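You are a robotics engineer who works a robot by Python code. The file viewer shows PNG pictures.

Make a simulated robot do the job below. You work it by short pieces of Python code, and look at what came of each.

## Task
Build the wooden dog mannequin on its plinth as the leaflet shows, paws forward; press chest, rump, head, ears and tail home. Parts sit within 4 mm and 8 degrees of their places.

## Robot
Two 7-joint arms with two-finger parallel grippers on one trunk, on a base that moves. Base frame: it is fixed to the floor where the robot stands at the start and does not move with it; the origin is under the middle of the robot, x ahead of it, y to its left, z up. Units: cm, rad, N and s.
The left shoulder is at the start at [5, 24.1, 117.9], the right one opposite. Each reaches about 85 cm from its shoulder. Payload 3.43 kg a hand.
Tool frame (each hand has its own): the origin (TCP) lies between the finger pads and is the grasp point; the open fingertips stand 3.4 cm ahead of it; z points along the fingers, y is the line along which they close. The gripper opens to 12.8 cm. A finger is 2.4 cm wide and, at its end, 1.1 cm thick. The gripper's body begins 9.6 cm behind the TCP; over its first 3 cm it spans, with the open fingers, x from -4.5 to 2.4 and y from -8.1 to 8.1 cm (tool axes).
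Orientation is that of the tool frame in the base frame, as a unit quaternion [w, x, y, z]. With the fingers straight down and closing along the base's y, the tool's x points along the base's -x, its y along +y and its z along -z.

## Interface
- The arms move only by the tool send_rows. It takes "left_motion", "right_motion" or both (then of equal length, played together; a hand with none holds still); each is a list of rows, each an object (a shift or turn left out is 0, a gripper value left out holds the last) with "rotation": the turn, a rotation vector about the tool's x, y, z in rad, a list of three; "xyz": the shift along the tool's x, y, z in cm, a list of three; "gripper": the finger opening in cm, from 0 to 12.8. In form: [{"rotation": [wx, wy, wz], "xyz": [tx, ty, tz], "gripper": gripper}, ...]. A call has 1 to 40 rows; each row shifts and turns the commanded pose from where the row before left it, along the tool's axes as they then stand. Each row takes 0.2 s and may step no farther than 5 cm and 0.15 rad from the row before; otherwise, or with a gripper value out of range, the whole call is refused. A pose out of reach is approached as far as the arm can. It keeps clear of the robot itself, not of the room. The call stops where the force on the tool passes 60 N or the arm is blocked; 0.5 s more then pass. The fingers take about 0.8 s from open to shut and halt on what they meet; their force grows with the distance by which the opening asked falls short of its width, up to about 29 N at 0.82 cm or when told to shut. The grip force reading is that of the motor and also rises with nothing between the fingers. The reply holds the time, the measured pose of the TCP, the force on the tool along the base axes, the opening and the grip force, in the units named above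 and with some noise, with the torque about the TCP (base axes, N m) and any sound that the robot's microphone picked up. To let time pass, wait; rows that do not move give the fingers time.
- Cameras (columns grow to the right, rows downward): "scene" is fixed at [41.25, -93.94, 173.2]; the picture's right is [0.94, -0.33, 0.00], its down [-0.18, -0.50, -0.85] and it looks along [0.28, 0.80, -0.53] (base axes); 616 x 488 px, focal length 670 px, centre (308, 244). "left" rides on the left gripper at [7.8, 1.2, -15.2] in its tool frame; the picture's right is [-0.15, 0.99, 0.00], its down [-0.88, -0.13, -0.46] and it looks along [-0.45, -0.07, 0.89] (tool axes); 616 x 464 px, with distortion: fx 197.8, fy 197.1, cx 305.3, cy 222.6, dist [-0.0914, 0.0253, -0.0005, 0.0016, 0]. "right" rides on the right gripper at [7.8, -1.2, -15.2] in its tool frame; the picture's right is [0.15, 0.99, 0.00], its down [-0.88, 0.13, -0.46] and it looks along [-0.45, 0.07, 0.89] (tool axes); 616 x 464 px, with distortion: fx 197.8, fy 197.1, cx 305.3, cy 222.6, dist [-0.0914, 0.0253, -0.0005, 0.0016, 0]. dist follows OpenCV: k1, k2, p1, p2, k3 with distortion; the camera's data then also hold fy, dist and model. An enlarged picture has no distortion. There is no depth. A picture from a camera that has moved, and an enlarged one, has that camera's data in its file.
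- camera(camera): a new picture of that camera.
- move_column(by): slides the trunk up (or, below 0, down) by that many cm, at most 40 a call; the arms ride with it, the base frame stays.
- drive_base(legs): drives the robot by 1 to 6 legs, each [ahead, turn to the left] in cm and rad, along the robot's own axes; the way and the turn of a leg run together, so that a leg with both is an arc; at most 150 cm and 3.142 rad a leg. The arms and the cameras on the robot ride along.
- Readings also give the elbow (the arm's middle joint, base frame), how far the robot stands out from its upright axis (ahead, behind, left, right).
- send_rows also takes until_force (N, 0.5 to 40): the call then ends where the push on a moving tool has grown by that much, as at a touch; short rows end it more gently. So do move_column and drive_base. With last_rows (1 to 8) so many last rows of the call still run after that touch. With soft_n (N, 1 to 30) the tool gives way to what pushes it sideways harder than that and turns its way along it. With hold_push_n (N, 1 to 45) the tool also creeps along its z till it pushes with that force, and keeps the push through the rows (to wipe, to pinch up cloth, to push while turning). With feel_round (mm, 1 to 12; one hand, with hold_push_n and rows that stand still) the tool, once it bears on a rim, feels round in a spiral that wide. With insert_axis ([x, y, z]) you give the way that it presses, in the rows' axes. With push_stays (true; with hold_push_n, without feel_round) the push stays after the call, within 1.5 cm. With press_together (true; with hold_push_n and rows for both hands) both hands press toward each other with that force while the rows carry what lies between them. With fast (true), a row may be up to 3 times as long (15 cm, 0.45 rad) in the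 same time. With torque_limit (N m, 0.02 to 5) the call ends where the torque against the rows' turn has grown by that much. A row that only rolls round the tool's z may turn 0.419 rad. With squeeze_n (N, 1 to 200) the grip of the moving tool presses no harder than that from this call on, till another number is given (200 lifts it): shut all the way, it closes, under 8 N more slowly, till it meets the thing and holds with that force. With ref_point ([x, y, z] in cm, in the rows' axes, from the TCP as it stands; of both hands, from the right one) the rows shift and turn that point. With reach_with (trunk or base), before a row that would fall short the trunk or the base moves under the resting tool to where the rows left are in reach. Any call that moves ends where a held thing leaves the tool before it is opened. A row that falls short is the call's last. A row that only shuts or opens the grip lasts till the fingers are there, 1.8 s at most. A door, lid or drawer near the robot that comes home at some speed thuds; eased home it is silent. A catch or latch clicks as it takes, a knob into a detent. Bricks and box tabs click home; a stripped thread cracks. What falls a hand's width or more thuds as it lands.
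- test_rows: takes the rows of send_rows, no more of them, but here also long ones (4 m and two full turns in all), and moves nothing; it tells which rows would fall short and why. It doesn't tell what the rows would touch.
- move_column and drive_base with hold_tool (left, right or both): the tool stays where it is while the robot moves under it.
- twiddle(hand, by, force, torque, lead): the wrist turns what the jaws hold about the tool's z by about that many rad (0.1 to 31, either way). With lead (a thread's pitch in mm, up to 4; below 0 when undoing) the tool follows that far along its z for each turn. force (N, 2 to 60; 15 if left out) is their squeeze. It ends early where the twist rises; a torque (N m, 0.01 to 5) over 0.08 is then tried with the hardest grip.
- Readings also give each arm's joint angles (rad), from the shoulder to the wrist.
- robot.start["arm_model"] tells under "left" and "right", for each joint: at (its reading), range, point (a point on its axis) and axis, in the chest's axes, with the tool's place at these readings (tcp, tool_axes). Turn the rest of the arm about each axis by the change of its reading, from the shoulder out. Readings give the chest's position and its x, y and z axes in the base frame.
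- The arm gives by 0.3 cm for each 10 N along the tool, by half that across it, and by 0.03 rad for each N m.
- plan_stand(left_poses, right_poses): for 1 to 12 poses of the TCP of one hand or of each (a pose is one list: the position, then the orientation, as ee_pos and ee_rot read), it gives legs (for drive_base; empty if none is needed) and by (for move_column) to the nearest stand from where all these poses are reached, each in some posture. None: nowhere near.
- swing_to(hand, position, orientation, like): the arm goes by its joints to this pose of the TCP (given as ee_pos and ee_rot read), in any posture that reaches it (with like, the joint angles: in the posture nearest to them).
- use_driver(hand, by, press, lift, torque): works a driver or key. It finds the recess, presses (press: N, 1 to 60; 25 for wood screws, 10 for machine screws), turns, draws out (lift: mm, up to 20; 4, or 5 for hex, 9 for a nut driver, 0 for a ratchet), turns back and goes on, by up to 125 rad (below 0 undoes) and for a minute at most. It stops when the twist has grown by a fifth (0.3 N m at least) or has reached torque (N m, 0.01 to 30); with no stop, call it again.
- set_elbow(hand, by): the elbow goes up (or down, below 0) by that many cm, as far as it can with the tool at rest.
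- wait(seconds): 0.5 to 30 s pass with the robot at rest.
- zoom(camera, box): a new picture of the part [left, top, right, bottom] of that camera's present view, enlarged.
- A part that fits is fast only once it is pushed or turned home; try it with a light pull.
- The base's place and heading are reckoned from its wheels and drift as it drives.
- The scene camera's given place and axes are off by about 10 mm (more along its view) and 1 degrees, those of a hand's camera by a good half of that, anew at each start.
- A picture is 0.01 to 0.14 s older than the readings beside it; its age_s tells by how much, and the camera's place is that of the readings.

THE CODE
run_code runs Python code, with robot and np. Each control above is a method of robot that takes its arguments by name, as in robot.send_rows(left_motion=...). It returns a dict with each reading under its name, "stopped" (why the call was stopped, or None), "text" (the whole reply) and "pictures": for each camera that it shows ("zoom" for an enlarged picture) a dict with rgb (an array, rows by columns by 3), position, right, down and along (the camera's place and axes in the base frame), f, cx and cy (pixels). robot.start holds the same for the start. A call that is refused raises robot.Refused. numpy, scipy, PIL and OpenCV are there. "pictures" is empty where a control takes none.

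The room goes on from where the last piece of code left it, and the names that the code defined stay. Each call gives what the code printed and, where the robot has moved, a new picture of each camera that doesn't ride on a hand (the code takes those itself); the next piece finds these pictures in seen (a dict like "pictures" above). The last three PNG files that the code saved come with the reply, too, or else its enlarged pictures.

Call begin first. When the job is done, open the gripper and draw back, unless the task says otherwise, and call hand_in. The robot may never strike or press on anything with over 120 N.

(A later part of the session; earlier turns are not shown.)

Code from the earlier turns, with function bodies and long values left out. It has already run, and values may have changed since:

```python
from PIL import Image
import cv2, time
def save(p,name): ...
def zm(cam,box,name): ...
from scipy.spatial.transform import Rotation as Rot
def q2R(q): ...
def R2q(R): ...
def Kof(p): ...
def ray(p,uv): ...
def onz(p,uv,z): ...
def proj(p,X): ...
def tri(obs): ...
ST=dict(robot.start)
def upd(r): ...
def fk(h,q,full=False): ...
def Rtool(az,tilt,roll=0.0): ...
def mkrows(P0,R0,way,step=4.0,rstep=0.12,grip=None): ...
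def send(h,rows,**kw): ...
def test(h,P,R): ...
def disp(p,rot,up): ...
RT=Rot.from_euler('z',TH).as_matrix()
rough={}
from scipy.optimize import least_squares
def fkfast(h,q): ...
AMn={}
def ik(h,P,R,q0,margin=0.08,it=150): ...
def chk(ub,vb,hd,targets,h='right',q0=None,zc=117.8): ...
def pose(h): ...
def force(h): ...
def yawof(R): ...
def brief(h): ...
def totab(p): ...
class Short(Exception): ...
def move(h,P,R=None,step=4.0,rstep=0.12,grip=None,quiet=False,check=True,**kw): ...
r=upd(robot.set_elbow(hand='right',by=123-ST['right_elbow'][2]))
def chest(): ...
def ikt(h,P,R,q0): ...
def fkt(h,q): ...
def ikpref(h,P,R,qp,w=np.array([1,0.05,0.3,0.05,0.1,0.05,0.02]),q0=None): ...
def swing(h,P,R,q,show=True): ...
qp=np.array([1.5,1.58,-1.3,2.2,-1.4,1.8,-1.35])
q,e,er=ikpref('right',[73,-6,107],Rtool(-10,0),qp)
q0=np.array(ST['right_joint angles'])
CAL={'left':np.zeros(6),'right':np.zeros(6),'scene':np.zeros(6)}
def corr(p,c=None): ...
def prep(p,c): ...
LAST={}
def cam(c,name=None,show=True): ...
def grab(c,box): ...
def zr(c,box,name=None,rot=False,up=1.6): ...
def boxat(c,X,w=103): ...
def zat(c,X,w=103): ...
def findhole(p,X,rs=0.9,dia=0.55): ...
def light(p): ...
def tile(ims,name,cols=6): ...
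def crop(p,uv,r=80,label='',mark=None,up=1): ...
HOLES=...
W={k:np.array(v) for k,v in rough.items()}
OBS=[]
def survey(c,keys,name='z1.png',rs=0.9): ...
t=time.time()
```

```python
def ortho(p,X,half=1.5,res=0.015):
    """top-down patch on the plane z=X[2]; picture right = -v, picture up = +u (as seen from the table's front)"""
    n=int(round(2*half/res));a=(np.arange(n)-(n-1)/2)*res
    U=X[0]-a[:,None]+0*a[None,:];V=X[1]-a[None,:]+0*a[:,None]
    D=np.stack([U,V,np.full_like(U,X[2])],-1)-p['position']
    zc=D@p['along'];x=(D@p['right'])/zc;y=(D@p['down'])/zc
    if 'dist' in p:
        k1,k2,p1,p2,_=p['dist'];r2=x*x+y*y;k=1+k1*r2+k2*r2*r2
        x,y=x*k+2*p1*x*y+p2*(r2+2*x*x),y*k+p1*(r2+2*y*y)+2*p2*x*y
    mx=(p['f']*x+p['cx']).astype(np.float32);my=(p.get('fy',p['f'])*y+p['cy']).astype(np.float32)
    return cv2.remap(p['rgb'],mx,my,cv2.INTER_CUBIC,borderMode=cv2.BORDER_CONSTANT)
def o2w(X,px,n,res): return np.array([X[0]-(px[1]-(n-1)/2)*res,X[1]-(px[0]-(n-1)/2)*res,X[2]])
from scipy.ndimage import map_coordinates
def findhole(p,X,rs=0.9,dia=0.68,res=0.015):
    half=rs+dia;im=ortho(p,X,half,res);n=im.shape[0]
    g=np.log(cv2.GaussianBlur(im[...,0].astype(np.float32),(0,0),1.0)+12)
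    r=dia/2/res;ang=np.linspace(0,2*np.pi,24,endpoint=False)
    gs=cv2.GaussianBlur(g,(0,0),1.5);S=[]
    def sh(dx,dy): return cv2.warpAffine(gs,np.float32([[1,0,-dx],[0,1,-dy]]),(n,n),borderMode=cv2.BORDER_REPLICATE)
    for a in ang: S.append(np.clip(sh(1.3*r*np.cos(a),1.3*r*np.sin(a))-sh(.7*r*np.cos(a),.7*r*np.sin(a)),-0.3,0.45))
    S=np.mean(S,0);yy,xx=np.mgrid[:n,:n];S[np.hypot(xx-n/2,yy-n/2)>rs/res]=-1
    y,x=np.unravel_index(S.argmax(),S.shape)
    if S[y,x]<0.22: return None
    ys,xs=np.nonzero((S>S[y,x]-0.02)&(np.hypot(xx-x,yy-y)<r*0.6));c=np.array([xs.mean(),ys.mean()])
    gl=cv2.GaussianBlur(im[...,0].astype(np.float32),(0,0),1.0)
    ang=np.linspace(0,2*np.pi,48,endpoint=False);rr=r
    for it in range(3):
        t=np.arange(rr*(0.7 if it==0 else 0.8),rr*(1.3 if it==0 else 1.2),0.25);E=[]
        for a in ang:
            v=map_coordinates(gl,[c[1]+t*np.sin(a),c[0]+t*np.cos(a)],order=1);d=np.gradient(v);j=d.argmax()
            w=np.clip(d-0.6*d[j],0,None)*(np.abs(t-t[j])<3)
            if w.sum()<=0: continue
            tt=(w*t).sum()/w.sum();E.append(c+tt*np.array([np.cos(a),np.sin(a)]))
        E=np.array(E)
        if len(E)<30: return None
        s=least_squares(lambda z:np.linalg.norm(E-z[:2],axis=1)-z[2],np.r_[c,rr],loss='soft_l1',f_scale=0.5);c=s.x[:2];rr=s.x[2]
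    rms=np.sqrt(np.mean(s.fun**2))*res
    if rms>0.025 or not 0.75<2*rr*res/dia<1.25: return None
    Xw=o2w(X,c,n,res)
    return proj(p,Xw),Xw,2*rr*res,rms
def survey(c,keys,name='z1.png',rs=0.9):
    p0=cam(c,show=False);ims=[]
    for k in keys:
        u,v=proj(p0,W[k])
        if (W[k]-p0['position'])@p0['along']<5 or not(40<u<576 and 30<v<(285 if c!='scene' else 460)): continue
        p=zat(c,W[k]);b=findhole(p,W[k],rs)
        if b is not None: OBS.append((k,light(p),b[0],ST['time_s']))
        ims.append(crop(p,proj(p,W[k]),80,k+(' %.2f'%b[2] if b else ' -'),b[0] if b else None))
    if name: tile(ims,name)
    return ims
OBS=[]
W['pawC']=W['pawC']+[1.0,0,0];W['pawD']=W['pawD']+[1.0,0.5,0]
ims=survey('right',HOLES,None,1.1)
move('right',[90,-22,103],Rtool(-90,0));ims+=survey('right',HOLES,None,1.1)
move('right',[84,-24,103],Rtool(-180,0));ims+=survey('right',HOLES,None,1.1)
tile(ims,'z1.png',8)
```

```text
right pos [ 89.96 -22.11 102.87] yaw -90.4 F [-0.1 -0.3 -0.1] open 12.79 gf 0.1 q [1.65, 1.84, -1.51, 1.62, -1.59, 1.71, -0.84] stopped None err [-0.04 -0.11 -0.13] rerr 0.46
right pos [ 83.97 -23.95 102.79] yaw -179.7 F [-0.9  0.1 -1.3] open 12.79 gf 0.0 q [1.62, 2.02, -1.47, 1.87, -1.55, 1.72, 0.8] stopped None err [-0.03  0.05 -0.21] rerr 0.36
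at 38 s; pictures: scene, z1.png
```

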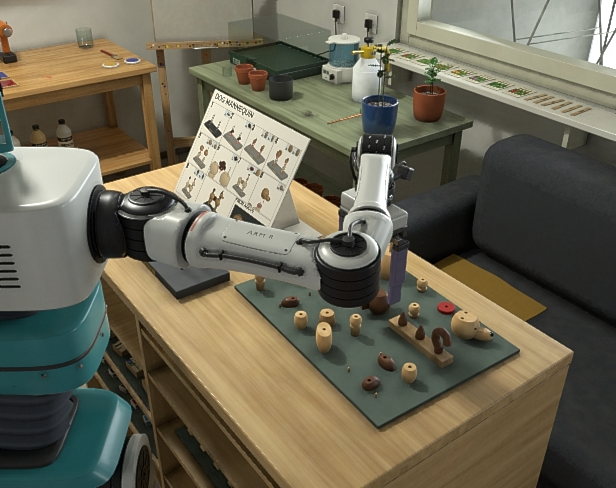

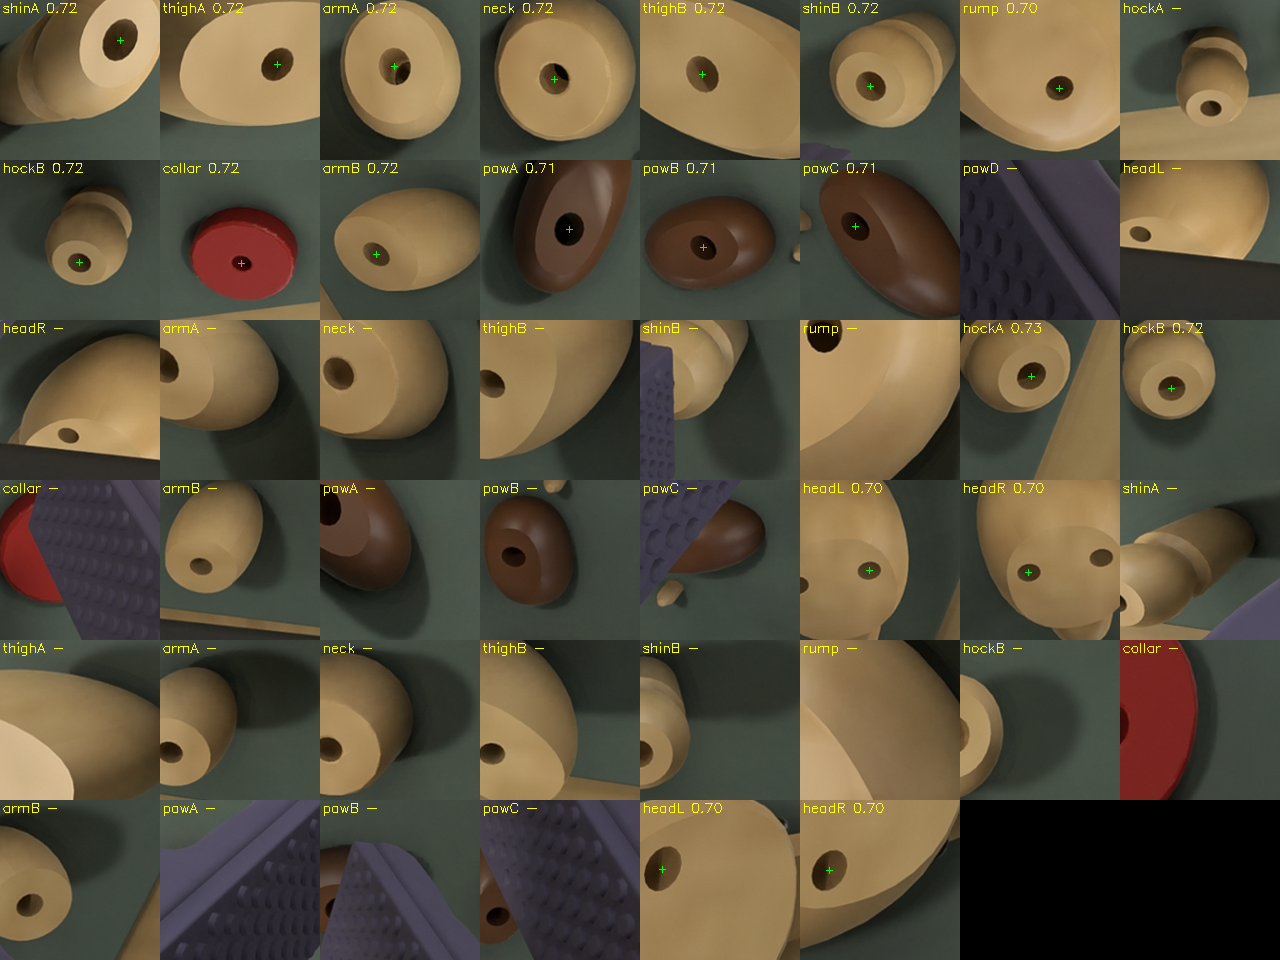

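```python
OBS=[o for o in OBS if not o[0].startswith('head')]
H2=[k for k in HOLES if not k.startswith('head')]
ims=survey('right',H2,None,2.2)
move('right',[80,-18,101],Rtool(-100,0));ims+=survey('right',H2,None,2.2)
tile(ims,'z1.png',8)
def bundle(cams=('right',),fixpts=(),verbose=True,obs=None):
    obs=[o for o in (OBS if obs is None else obs) if o[1]['cam'] in cams]
    keys=sorted({o[0] for o in obs if o[0] not in fixpts})
    x0=np.r_[np.concatenate([CAL[c] for c in cams]),np.concatenate([W[k] for k in keys]) if keys else []]
    nc=6*len(cams);W0={k:W[k].copy() for k in keys}
    def res(x):
        out=[]
        for k,p,uv,t in obs:
            i=cams.index(p['cam']);q=corr(p,x[6*i:6*i+6])
            X=W[k] if k in fixpts else x[nc+3*keys.index(k):nc+3*keys.index(k)+3]
            D=X-q['position'];z=D@q['along']
            out+= [((D@q['right'])/z-(uv[0]-q['cx'])/q['f'])*z,((D@q['down'])/z-(uv[1]-q['cy'])/q.get('fy',q['f']))*z]
        pri=[np.r_[x[6*i:6*i+3]*0.01,x[6*i+3:6*i+6]*0.5] for i in range(len(cams))]
        return np.r_[out,np.concatenate(pri),0.003*(x[nc:]-x0[nc:])]
    s=least_squares(res,x0,loss='soft_l1',f_scale=0.04)
    for i,c in enumerate(cams): CAL[c]=s.x[6*i:6*i+6]
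    for j,k in enumerate(keys): W[k]=s.x[nc+3*j:nc+3*j+3]
    e=np.linalg.norm(s.fun[:2*len(obs)].reshape(-1,2),axis=1)
    if verbose:
        for c in cams: print(c,CAL[c][:3],np.degrees(CAL[c][3:]))
        print('n',len(e),'median',np.median(e).round(3),'max',e.max().round(3))
        for k in keys: print(k,W[k],np.array([e[i] for i,o in enumerate(obs) if o[0]==k]).round(2))
    return e
e=bundle()
```

```text
right pos [ 80.02 -18.   101.22] yaw -99.9 F [ 0.3 -1.3 -0.3] open 12.79 gf 0.1 q [1.57, 1.96, -1.48, 2.05, -1.53, 1.64, -0.36] stopped None err [ 0.02 -0.    0.22] rerr 0.13
right [ 0.782 -0.206  0.051] [ 0.199  0.072 -0.116]
n 33 median 0.006 max 0.04
armA [ 73.745 -16.046  91.91 ] [0.01 0.01 0.02]
armB [ 80.602 -39.77   92.006] [0. 0.]
collar [101.349 -28.848  89.81 ] [0.01 0.03 0.04]
hockA [101.987 -20.98   92.02 ] [0. 0.]
hockB [ 94.294 -26.676  91.87 ] [0.02 0.03 0.02]
neck [ 78.763 -18.029  91.358] [0.01 0.01 0.  ]
pawA [76.79  -8.938 90.48 ] [0. 0.]
pawB [ 79.997 -33.927  90.426] [0. 0.]
pawC [ 73.671 -36.895  90.385] [0.01 0.01]
pawD [102.858  -0.387  89.601] [0.]
rump [ 89.893 -10.796  94.095] [0. 0.]
shinA [74.186 -0.028 92.727] [0.]
shinB [ 81.08  -24.109  93.216] [0.   0.01 0.  ]
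thighA [81.925 -0.208 92.833] [0.]
thighB [ 73.523 -23.89   93.383] [0.01 0.02 0.02]
at 42 s; pictures: scene, z1.png
```

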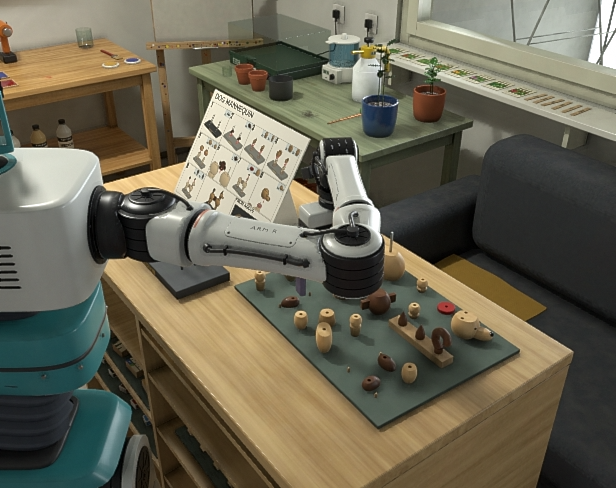

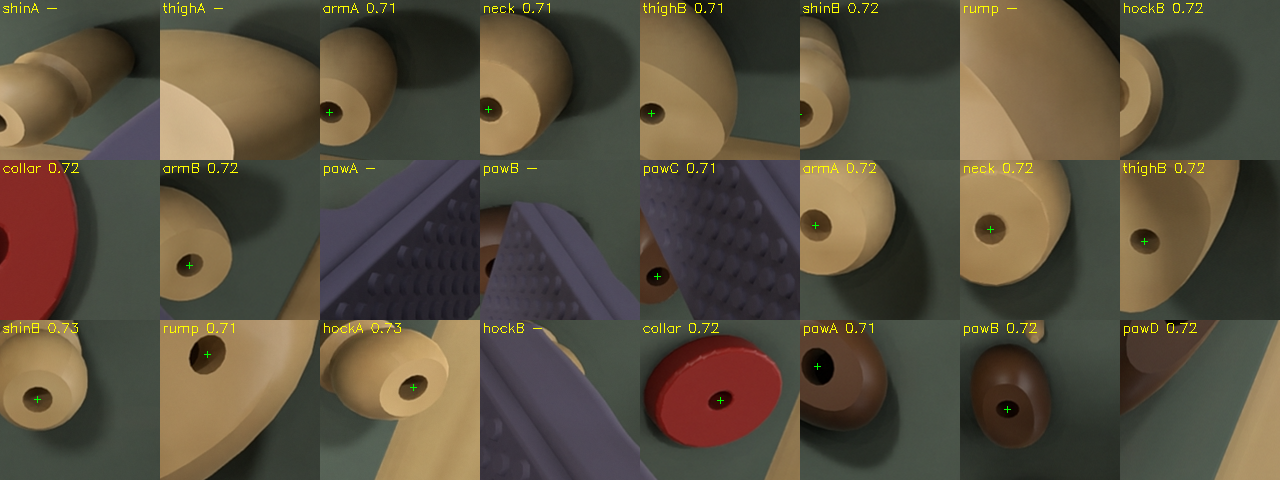

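```python
for k in('shinA','thighA'): W[k][2]=93.3
W['pawD'][2]=90.45;W['pawD'][:2]=[102.0,-1.0]
W['headL']=rough['headL']+[-0.5,1.4,1.5];W['headR']=rough['headR']+[-0.5,1.4,1.5]
ims=[]
for P,R in [([84,-22,103],Rtool(-90,-25)),([86,-14,103],Rtool(-30,25)),([92,-12,103],Rtool(0,0)),([94,-30,101],Rtool(-40,0))]:
    move('right',P,R);ims+=survey('right',HOLES,None,0.9)
tile(ims,'z1.png',9)
e=bundle()
```

```text
right pos [ 83.99 -22.07 103.04] yaw -89.7 F [ 0.1  0.5 -0.1] open 12.79 gf 0.1 q [1.74, 2.17, -1.57, 1.78, -1.26, 1.5, -1.01] stopped None err [-0.01 -0.07  0.04] rerr 0.32
right pos [ 86.02 -14.01 103.02] yaw -30.1 F [ 0.2 -0.1  0.3] open 12.79 gf 0.1 q [1.46, 1.72, -1.4, 2.12, -1.95, 1.74, -1.31] stopped None err [ 0.02 -0.01  0.02] rerr 0.25
right pos [ 92.   -11.86 102.89] yaw 0.0 F [-0.2 -0.  -0.7] open 12.79 gf 0.0 q [1.48, 1.56, -1.34, 1.49, -1.58, 1.7, -2.26] stopped None err [-0.    0.14 -0.11] rerr 0.35
right pos [ 94.01 -30.11 100.93] yaw -39.9 F [ 0.3  0.5 -0.7] open 12.79 gf 0.1 q [1.5, 1.86, -1.45, 1.33, -1.56, 1.63, -2.02] stopped None err [ 0.01 -0.11 -0.07] rerr 0.17
right [ 0.675 -0.254  0.356] [ 0.23   0.237 -0.257]
n 83 median 0.05 max 0.152
armA [ 73.831 -16.111  91.98 ] [0.03 0.08 0.07 0.1  0.04]
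armB [ 80.676 -39.521  92.018] [0.04 0.05 0.09 0.08 0.09]
collar [101.199 -28.728  89.728] [0.05 0.02 0.04 0.04 0.04]
headL [ 99.033 -35.306  93.254] [0.02 0.02 0.01]
headR [ 97.129 -36.141  93.252] [0.03 0.03 0.02]
hockA [101.898 -21.008  91.775] [0.04 0.05 0.05 0.03 0.06 0.04]
hockB [ 94.179 -26.601  91.814] [0.07 0.05 0.01 0.09 0.02 0.06 0.02]
neck [ 78.764 -18.049  91.419] [0.06 0.08 0.05 0.08 0.05 0.05]
pawA [76.786 -9.088 90.591] [0.05 0.04 0.07 0.01 0.02]
pawB [ 80.044 -33.735  90.455] [0.04 0.03 0.07 0.07 0.07]
pawC [ 73.828 -36.74   90.373] [0.02 0.02 0.15 0.1 ]
pawD [101.89   -0.842  90.413] [0.08 0.02 0.08 0.06 0.04]
rump [ 89.769 -10.885  93.991] [0.08 0.05 0.06 0.06 0.03 0.04]
shinA [74.245 -0.623 93.375] [0.05 0.06 0.03]
shinB [ 81.083 -24.075  93.187] [0.05 0.03 0.05 0.12 0.06 0.07 0.04]
thighA [81.688 -0.836 93.595] [0.04 0.06 0.01 0.02]
thighB [ 73.636 -23.878  93.365] [0.03 0.03 0.08 0.08]
at 49 s; pictures: scene, z1.png
```

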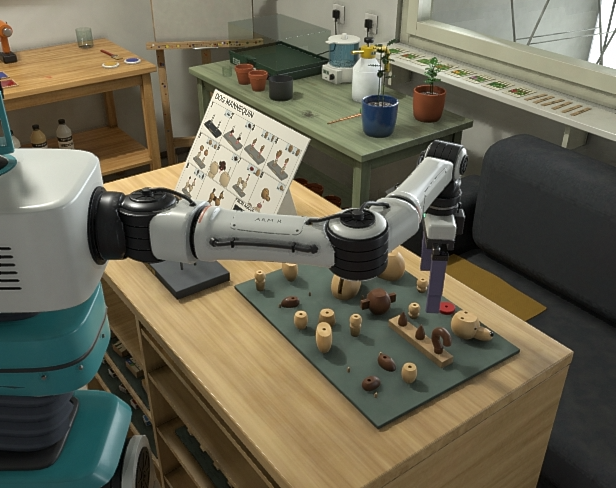

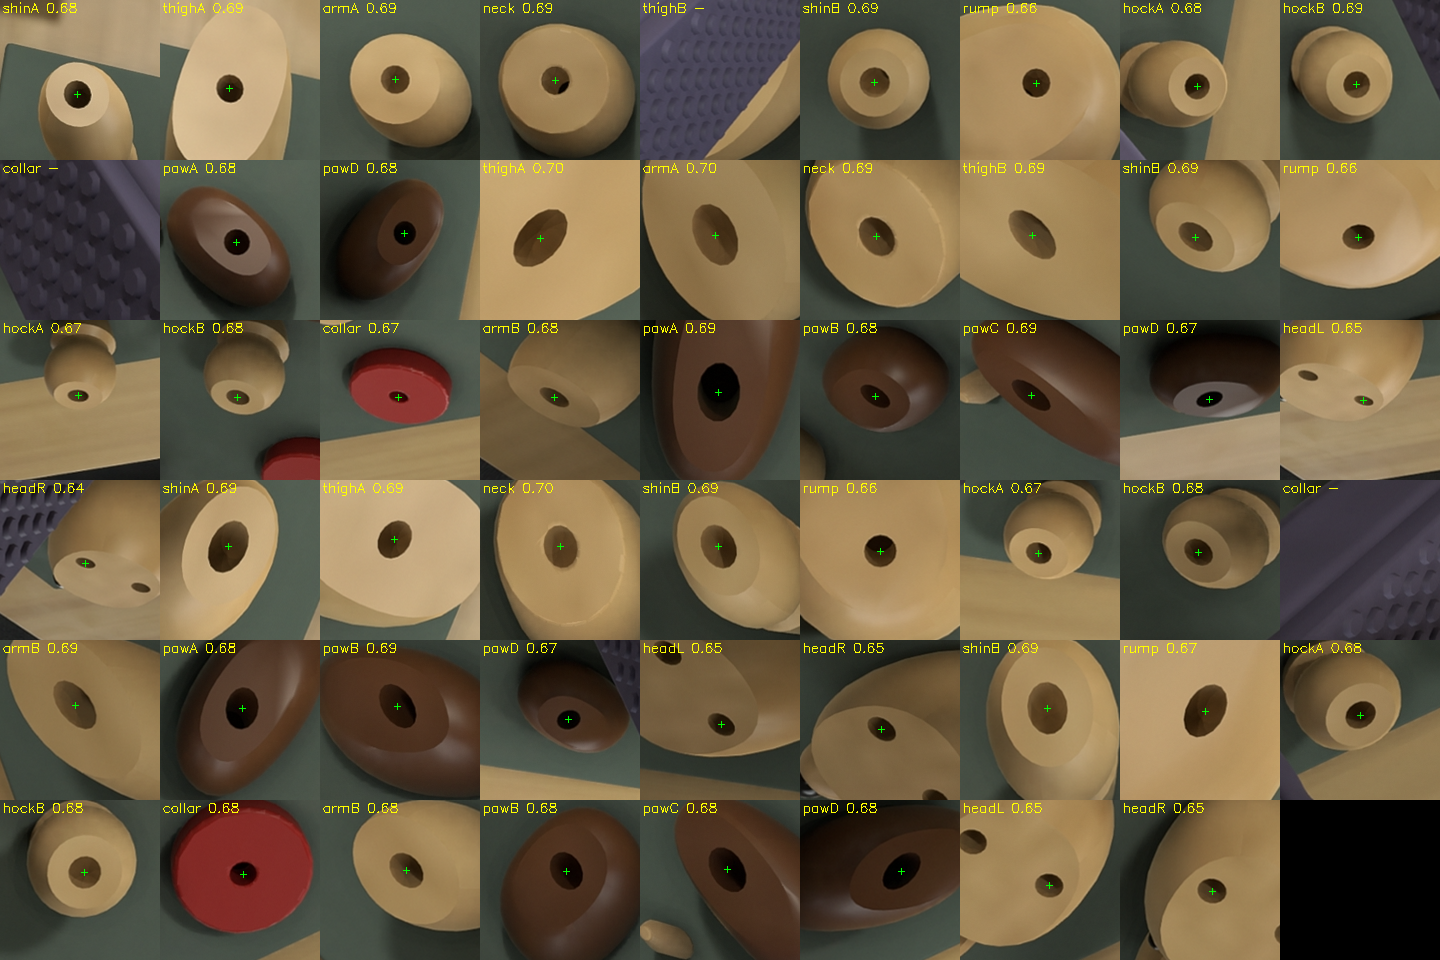

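```python
def bundle2(obs,view_t=0.1,view_r=0.003,usef=True,cam_='right'):
    obs=[o for o in obs if o[1]['cam']==cam_]
    keys=sorted({o[0] for o in obs});views=sorted({o[3] for o in obs})
    ki=np.array([keys.index(o[0]) for o in obs]);vi=np.array([views.index(o[3]) for o in obs])
    P0=np.array([o[1]['pos0'] for o in obs]);R0=np.array([o[1]['R0'] for o in obs])
    n=np.array([[(o[2][0]-o[1]['cx'])/o[1]['f'],(o[2][1]-o[1]['cy'])/o[1].get('fy',o[1]['f'])] for o in obs])
    nk=len(keys);nv=len(views)
    x0=np.r_[CAL[cam_],0,0,np.concatenate([W[k] for k in keys]),np.zeros(6*nv)]
    def res(x):
        X=x[8:8+3*nk].reshape(-1,3)[ki];V=x[8+3*nk:].reshape(-1,6)
        R=Rot.from_rotvec(V[vi,3:]).as_matrix()@R0@Rot.from_rotvec(x[3:6]).as_matrix()
        D=np.einsum('nij,ni->nj',R,X-(P0+R0@x[:3]+V[vi,:3]))
        nn=n*(1+x[6]+x[7]*(n**2).sum(1,keepdims=True))
        e=(D[:,:2]-nn*D[:,2:])
        return np.r_[e.ravel()/0.01,x[:3]/1,x[3:6]/0.02,x[6:8]/(0.05 if usef else 1e-5),(V[:,:3]/view_t).ravel(),(V[:,3:]/view_r).ravel()]
    s=least_squares(res,x0);x=s.x
    e=np.linalg.norm(s.fun[:2*len(obs)].reshape(-1,2),axis=1)*0.01
    V=x[8+3*nk:].reshape(-1,6)
    print('cal',x[:3],np.degrees(x[3:6]),'f,k',x[6:8],'med',np.median(e).round(4),'max',e.max().round(3))
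    print(np.c_[views,V[:,:3],np.degrees(V[:,3:])])
    return x,keys
x,keys=bundle2(OBS,1e-4,1e-5,True)
x,keys=bundle2(OBS,0.1,0.003,False)
print({k:x[8+3*i:11+3*i].round(2).tolist() for i,k in enumerate(keys)})
```

```text
cal [ 0.688 -0.2    0.171] [ 0.342  0.223 -0.269] f,k [-0.006 -0.003] med 0.0493 max 0.115
[[32.3   -0.    -0.    -0.    -0.     0.001 -0.   ]
 [34.9   -0.     0.    -0.     0.     0.    -0.   ]
 [38.1   -0.     0.     0.     0.     0.    -0.   ]
 [41.6    0.    -0.     0.    -0.001 -0.    -0.   ]
 [42.8    0.     0.     0.     0.    -0.001 -0.   ]
 [45.6    0.     0.    -0.     0.001 -0.     0.001]
 [47.3    0.    -0.     0.    -0.001 -0.001  0.   ]
 [49.    -0.    -0.     0.    -0.     0.     0.   ]]
cal [ 0.795 -0.259  0.286] [ 0.18  -0.1   -0.063] f,k [-0.  0.] med 0.0031 max 0.007
[[32.3   -0.013  0.035 -0.047  0.016  0.067 -0.038]
 [34.9   -0.037  0.001  0.014 -0.007  0.045 -0.012]
 [38.1   -0.04  -0.023  0.095  0.07   0.04  -0.051]
 [41.6    0.023  0.    -0.015 -0.016 -0.    -0.045]
 [42.8    0.085  0.067 -0.071  0.012 -0.014 -0.001]
 [45.6   -0.039 -0.016 -0.065  0.034 -0.102  0.107]
 [47.3    0.068 -0.006 -0.029  0.012  0.002  0.039]
 [49.    -0.048 -0.058  0.117  0.014  0.059  0.04 ]]
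{'armA': [73.8, -16.01, 92.05], 'armB': [80.51, -39.57, 92.02], 'collar': [101.16, -28.84, 89.71], 'headL': [99.05, -35.49, 93.21], 'headR': [97.13, -36.33, 93.2], 'hockA': [101.85, -21.07, 91.83], 'hockB': [94.13, -26.65, 91.82], 'neck': [78.74, -17.99, 91.45], 'pawA': [76.81, -9.01, 90.47], 'pawB': [79.92, -33.77, 90.44], 'pawC': [73.64, -36.69, 90.43], 'pawD': [101.92, -0.94, 90.45], 'rump': [89.79, -10.88, 94.04], 'shinA': [74.31, -0.48, 93.27], 'shinB': [81.02, -24.03, 93.23], 'thighA': [81.78, -0.72, 93.46], 'thighB': [73.55, -23.78, 93.44]}
at 49 s; pictures: none, as the robot has not moved
```

```python
CAL['right']=x[:6].copy()
for i,k in enumerate(keys): W[k]=x[8+3*i:11+3*i].copy()
def camoff(h,R):
    """calibrated camera position minus TCP for tool orientation R"""
    s=1 if h=='left' else -1
    Rm=np.array([[-0.146*s,0.9893,0],[-0.8806,-0.1302*s,-0.4555],[-0.4507,-0.066*s,0.8902]]).T
    return R@(np.array([7.8,1.2*s,-15.2])+Rm@CAL[h][:3])
print(camoff('right',Rtool(0,0)))
def overview(h,X,yaw,z):
    R=Rtool(yaw,0);o=camoff(h,R);return np.array([X[0]-o[0],X[1]-o[1],z]),R
move('right',*overview('right',[96,-30],-180,104))
pr=cam('right')
p=zat('right',[96,-30,91],240);im=ortho(p,[96,-30,91],13,0.026);Image.fromarray(im).save('z1.png')
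move('right',*overview('right',[95,-13],-180,105))
pr=cam('right',show=False)
p=zat('right',[95,-13,93],240);im=ortho(p,[95,-13,93],13,0.026);Image.fromarray(im).save('z2.png')
```

```text
[-8.015 -0.428 14.828]
right pos [ 87.87 -30.31 104.16] yaw 179.6 F [-0.2  0.8  0.5] open 12.79 gf 0.0 q [1.52, 2.03, -1.37, 1.63, -1.55, 1.72, 0.56] stopped None err [-0.11  0.12  0.16] rerr 0.72
right pos [ 87.05 -13.43 105.03] yaw -179.9 F [ 0.1 -0.   0.5] open 12.79 gf 0.0 q [1.47, 1.7, -1.3, 1.73, -1.53, 1.74, 0.99] stopped None err [ 0.07 -0.01  0.03] rerr 0.27
at 55 s; pictures: scene, right.png, z1.png, z2.png
```

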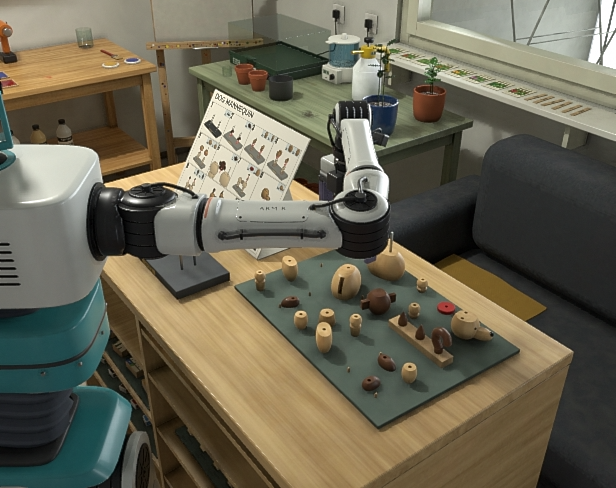

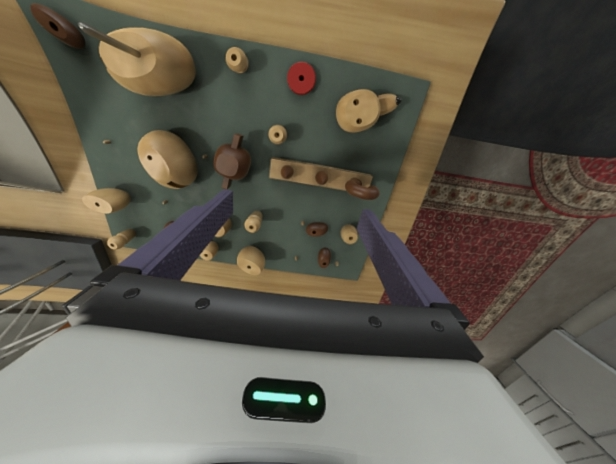

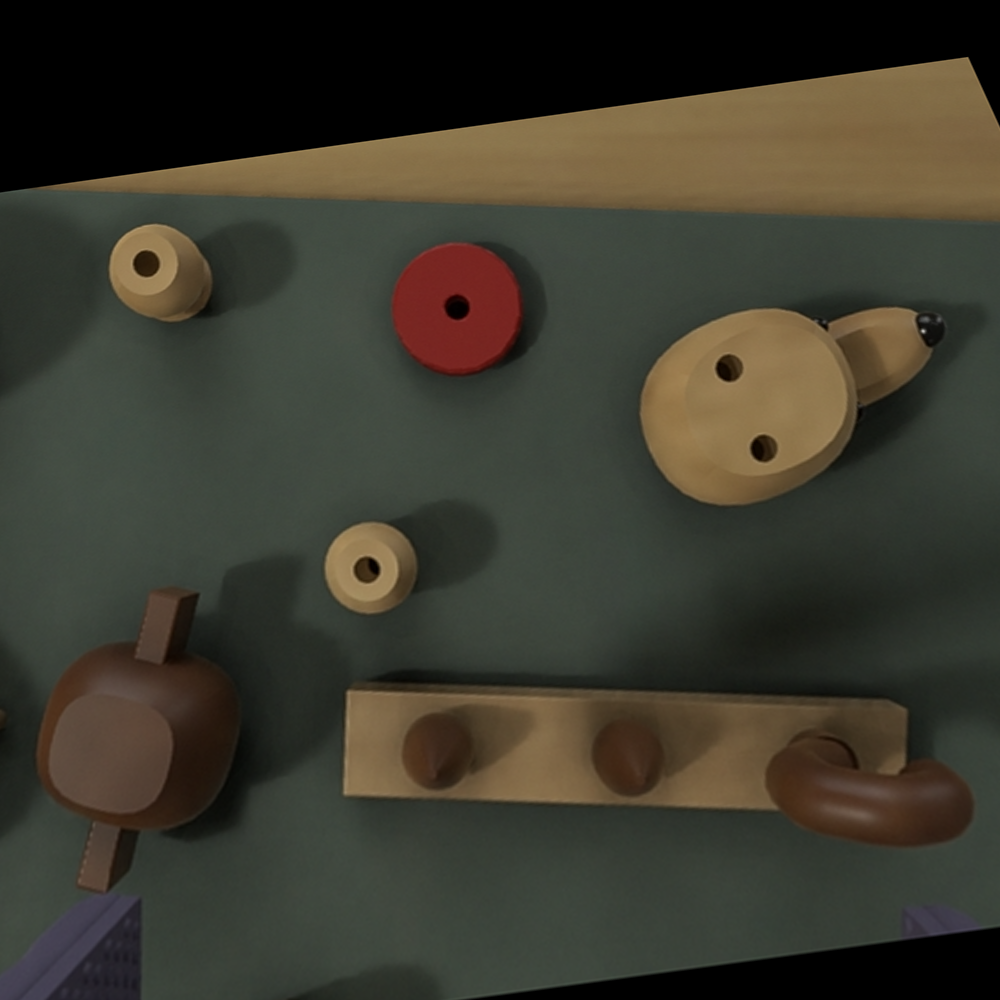

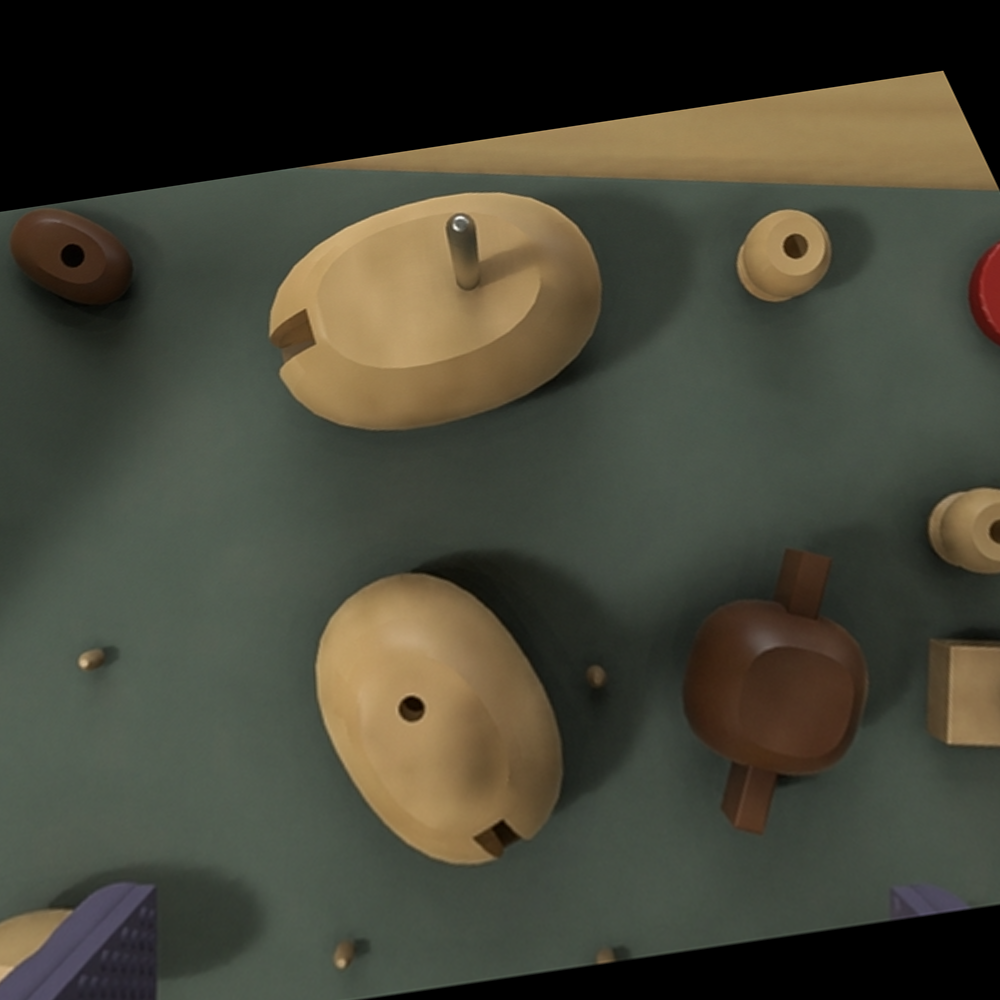

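```python
move('right',*overview('right',[80,-29],-90,104))
pr=cam('right',show=False)
p=zat('right',[78,-31,90.4],240);im=ortho(p,[78,-31,90.45],13,0.026);Image.fromarray(im).save('z1.png')
move('right',*overview('right',[78,-6],-90,105))
pr=cam('right',show=False)
p=zat('right',[78,-8,93],240);im=ortho(p,[78,-8,93.4],13,0.026);Image.fromarray(im).save('z2.png')
move('right',[70,-3,107],Rtool(-30,0))
move('right',[66,4,111],Rtool(0,0))
move('right',[66,20,111],Rtool(0,0))
pr=cam('right')
```

```text
right pos [ 80.37 -37.   103.88] yaw -89.7 F [ 1.2 -0.7 -0.1] open 12.79 gf 0.1 q [1.57, 2.34, -1.43, 1.82, -1.53, 1.71, -1.15] stopped None err [-0.06  0.02 -0.12] rerr 0.55
right pos [ 78.45 -14.05 104.98] yaw -90.1 F [-0.3 -0.1 -0.2] open 12.79 gf 0.0 q [1.52, 1.86, -1.34, 2.1, -1.47, 1.73, -0.38] stopped None err [ 0.02 -0.04 -0.02] rerr 0.37
right pos [ 70.13  -3.02 107.06] yaw -30.0 F [ 0.1 -0.3  0.2] open 12.79 gf 0.1 q [1.53, 1.49, -1.23, 2.25, -1.38, 1.81, -0.89] stopped None err [ 0.13 -0.02  0.06] rerr 0.23
right pos [ 65.99   3.98 111.11] yaw -0.2 F [ 0.1  0.8 -0.4] open 12.79 gf 0.0 q [1.61, 1.17, -1.19, 2.17, -1.31, 1.9, -1.14] stopped None err [-0.01 -0.02  0.11] rerr 0.41
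right pos [ 65.9   19.98 110.86] yaw 0.0 F [-0.3  1.1  0.2] open 12.79 gf 0.0 q [1.77, 0.69, -1.47, 1.64, -1.4, 1.79, -1.22] stopped None err [-0.1  -0.02 -0.14] rerr 0.36
at 65 s; pictures: scene, z1.png, z2.png, right.png
```

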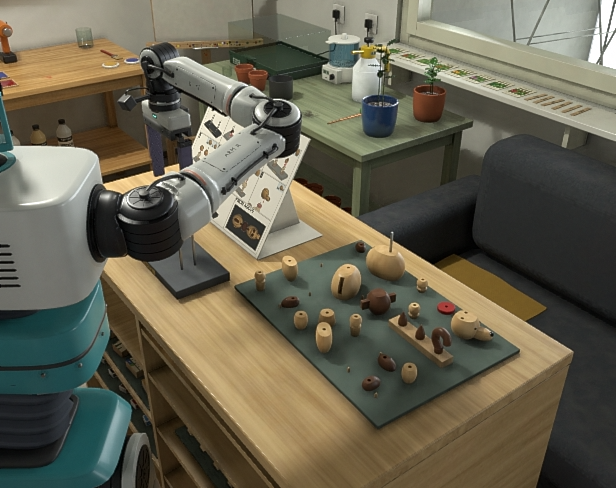

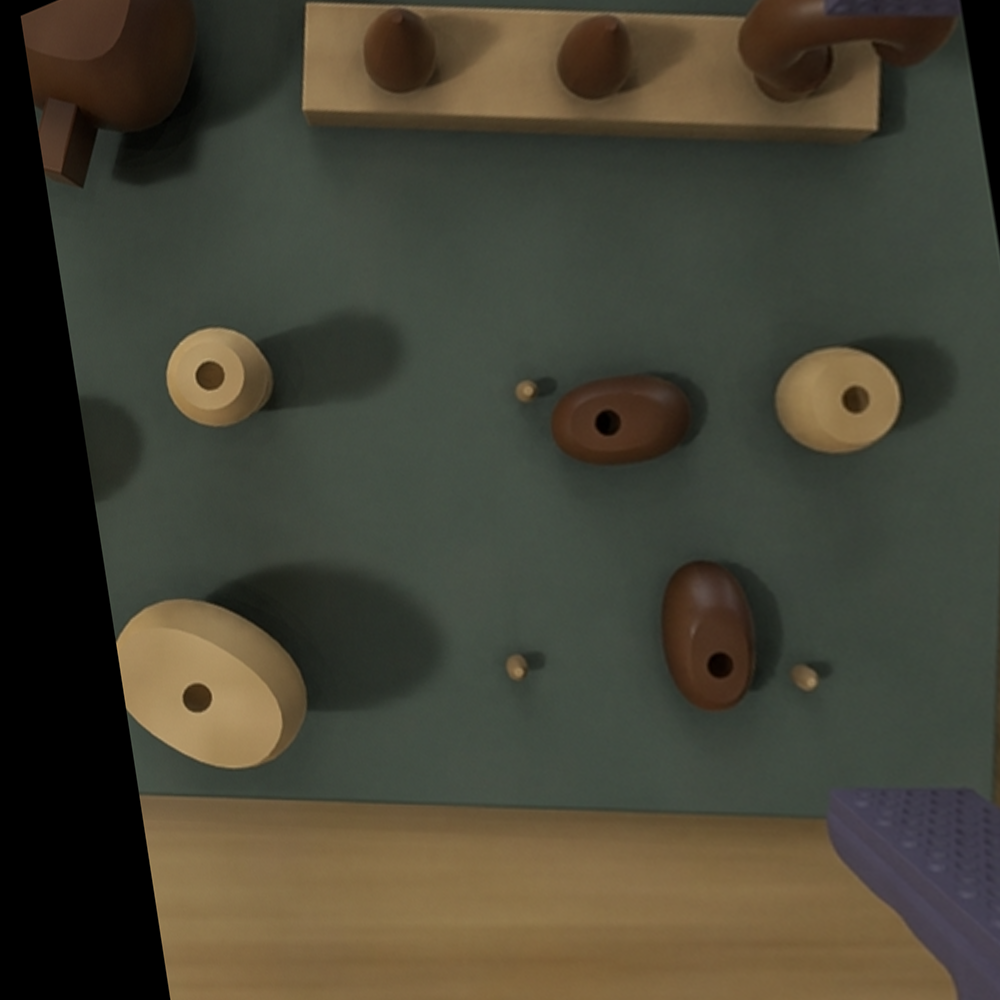

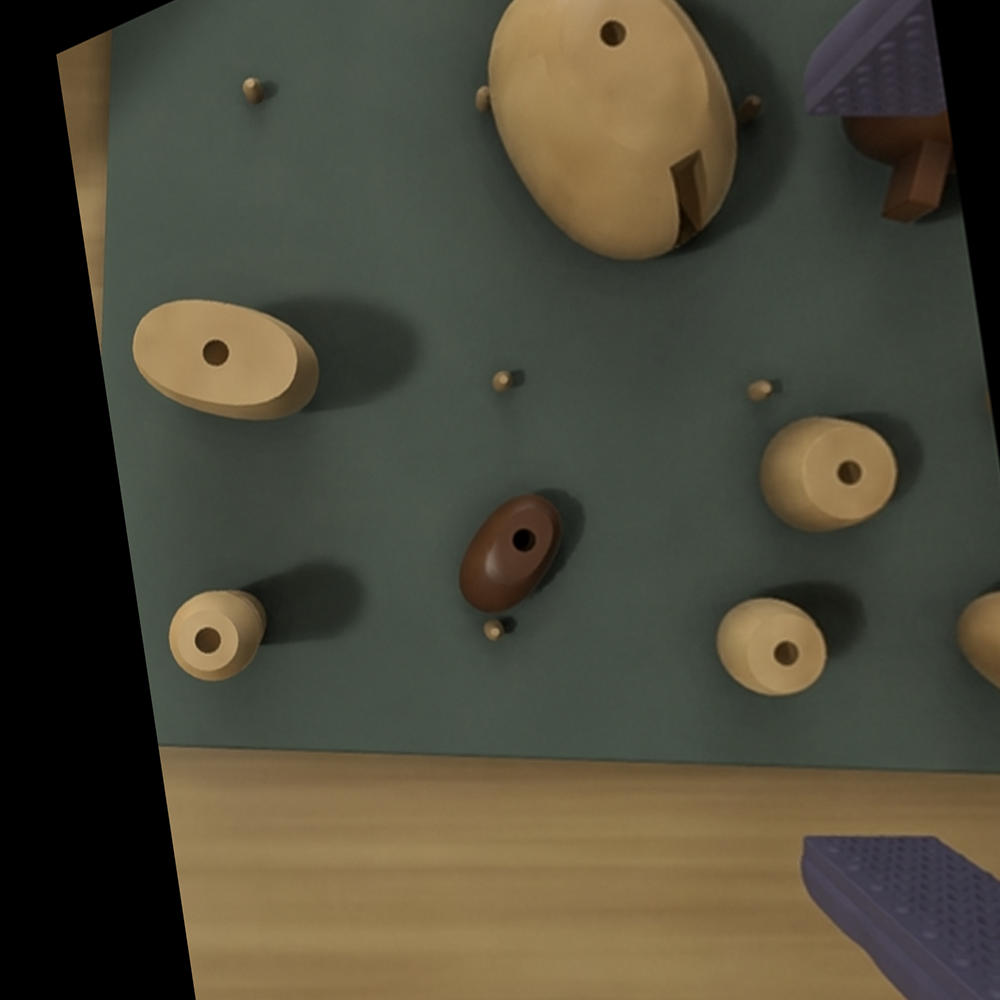

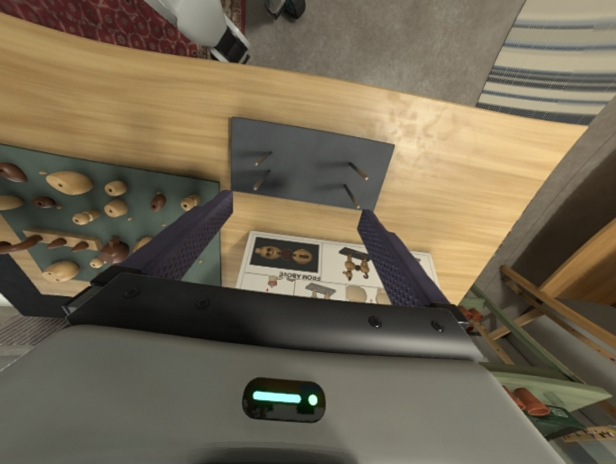

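```python
V1=zr('right',[220,100,410,243],'z1.png')
move('right',[65,20,111],Rtool(-180,0));pr=cam('right',show=False)
V2=zr('right',[220,100,410,243],'z2.png')
```

```text
right pos [ 65.9   19.98 110.86] yaw 0.0 F [-0.3  1.1  0.2] open 12.79 gf 0.0 q [1.77, 0.69, -1.47, 1.64, -1.4, 1.79, -1.22] stopped None
Traceback (most recent call last):
  File "code31", line 3, in <module>
    move('right',[65,20,111],Rtool(-180,0));pr=cam('right',show=False)
    ~~~~^^^^^^^^^^^^^^^^^^^^^^^^^^^^^^^^^^^
  File "code22", line 9, in move
    if 'every row is in reach' not in t: print(brief(h)); raise Short(t)
                                                          ^^^^^^^^^^^^^^
Short: right hand would fall short: row 17, 18, 19, 20, 21, 22, 23, 24, 25, 26, 27 (row 17: joint 6, 7 at its end (1 is at the shoulder); short by 0.0 cm and 0.122 rad; another posture of the arm reaches the last pose; with reach_with the robot looks for a place from which the rows are in reach)
at 65 s; pictures: scene, z1.png
```

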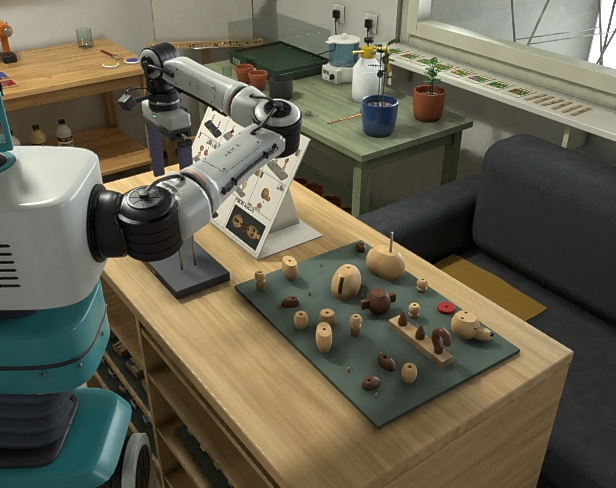

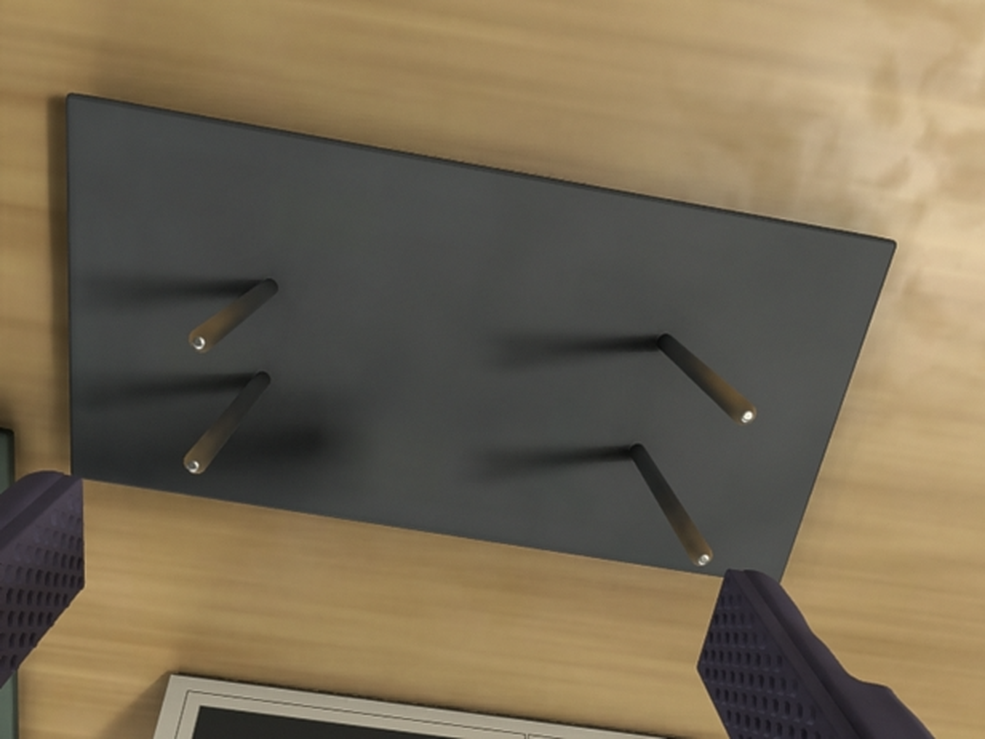

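```python
def uyaw(h='right'):
    y=yawof(pose(h)[1]); return y-360 if y>100 else y
def go(P,yaw=None,tilt=0,h='right',step=4.0,rstep=0.13,grip=None,quiet=False,check=True,**kw):
    P0,R0=pose(h);y0=uyaw(h);yaw=y0 if yaw is None else yaw;P=np.array(P,float)
    n=int(abs(yaw-y0)//100)+1
    way=[(P0+(P-P0)*(i+1)/n,Rtool(y0+(yaw-y0)*(i+1)/n,tilt)) for i in range(n)]
    rows=mkrows(P0,R0,way,step,rstep,grip)
    for i in range(0,len(rows),40):
        if check:
            t=robot.test_rows(**{h+'_motion':rows[i:i+40]})['text']
            if 'every row is in reach' not in t: print(brief(h)); raise Short(t)
        r=send(h,rows[i:i+40],**kw)
        if r['stopped']: break
    if not quiet or r['stopped']: print(brief(h),'err',(pose(h)[0]-P).round(2))
    return r
go([65,20,111],-170);pr=cam('right',show=False)
V2=zr('right',[220,90,410,233],'z1.png')
go([63,16,111],-90);pr=cam('right',show=False)
V3=zr('right',[200,40,440,221],'z2.png')
```

```text
right pos [ 65.18  20.09 111.14] yaw -170.1 F [ 0.1 -0.3  0.5] open 12.79 gf 0.1 q [1.88, 0.69, -1.62, 1.67, -1.32, 1.69, 1.77] stopped None err [0.18 0.09 0.14]
right pos [ 62.87  15.83 111.14] yaw -89.7 F [0.1 0.3 0.6] open 12.79 gf 0.0 q [1.82, 0.78, -1.5, 1.86, -1.33, 1.75, 0.48] stopped None err [-0.13 -0.17  0.14]
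at 73 s; pictures: scene, z1.png, z2.png
```

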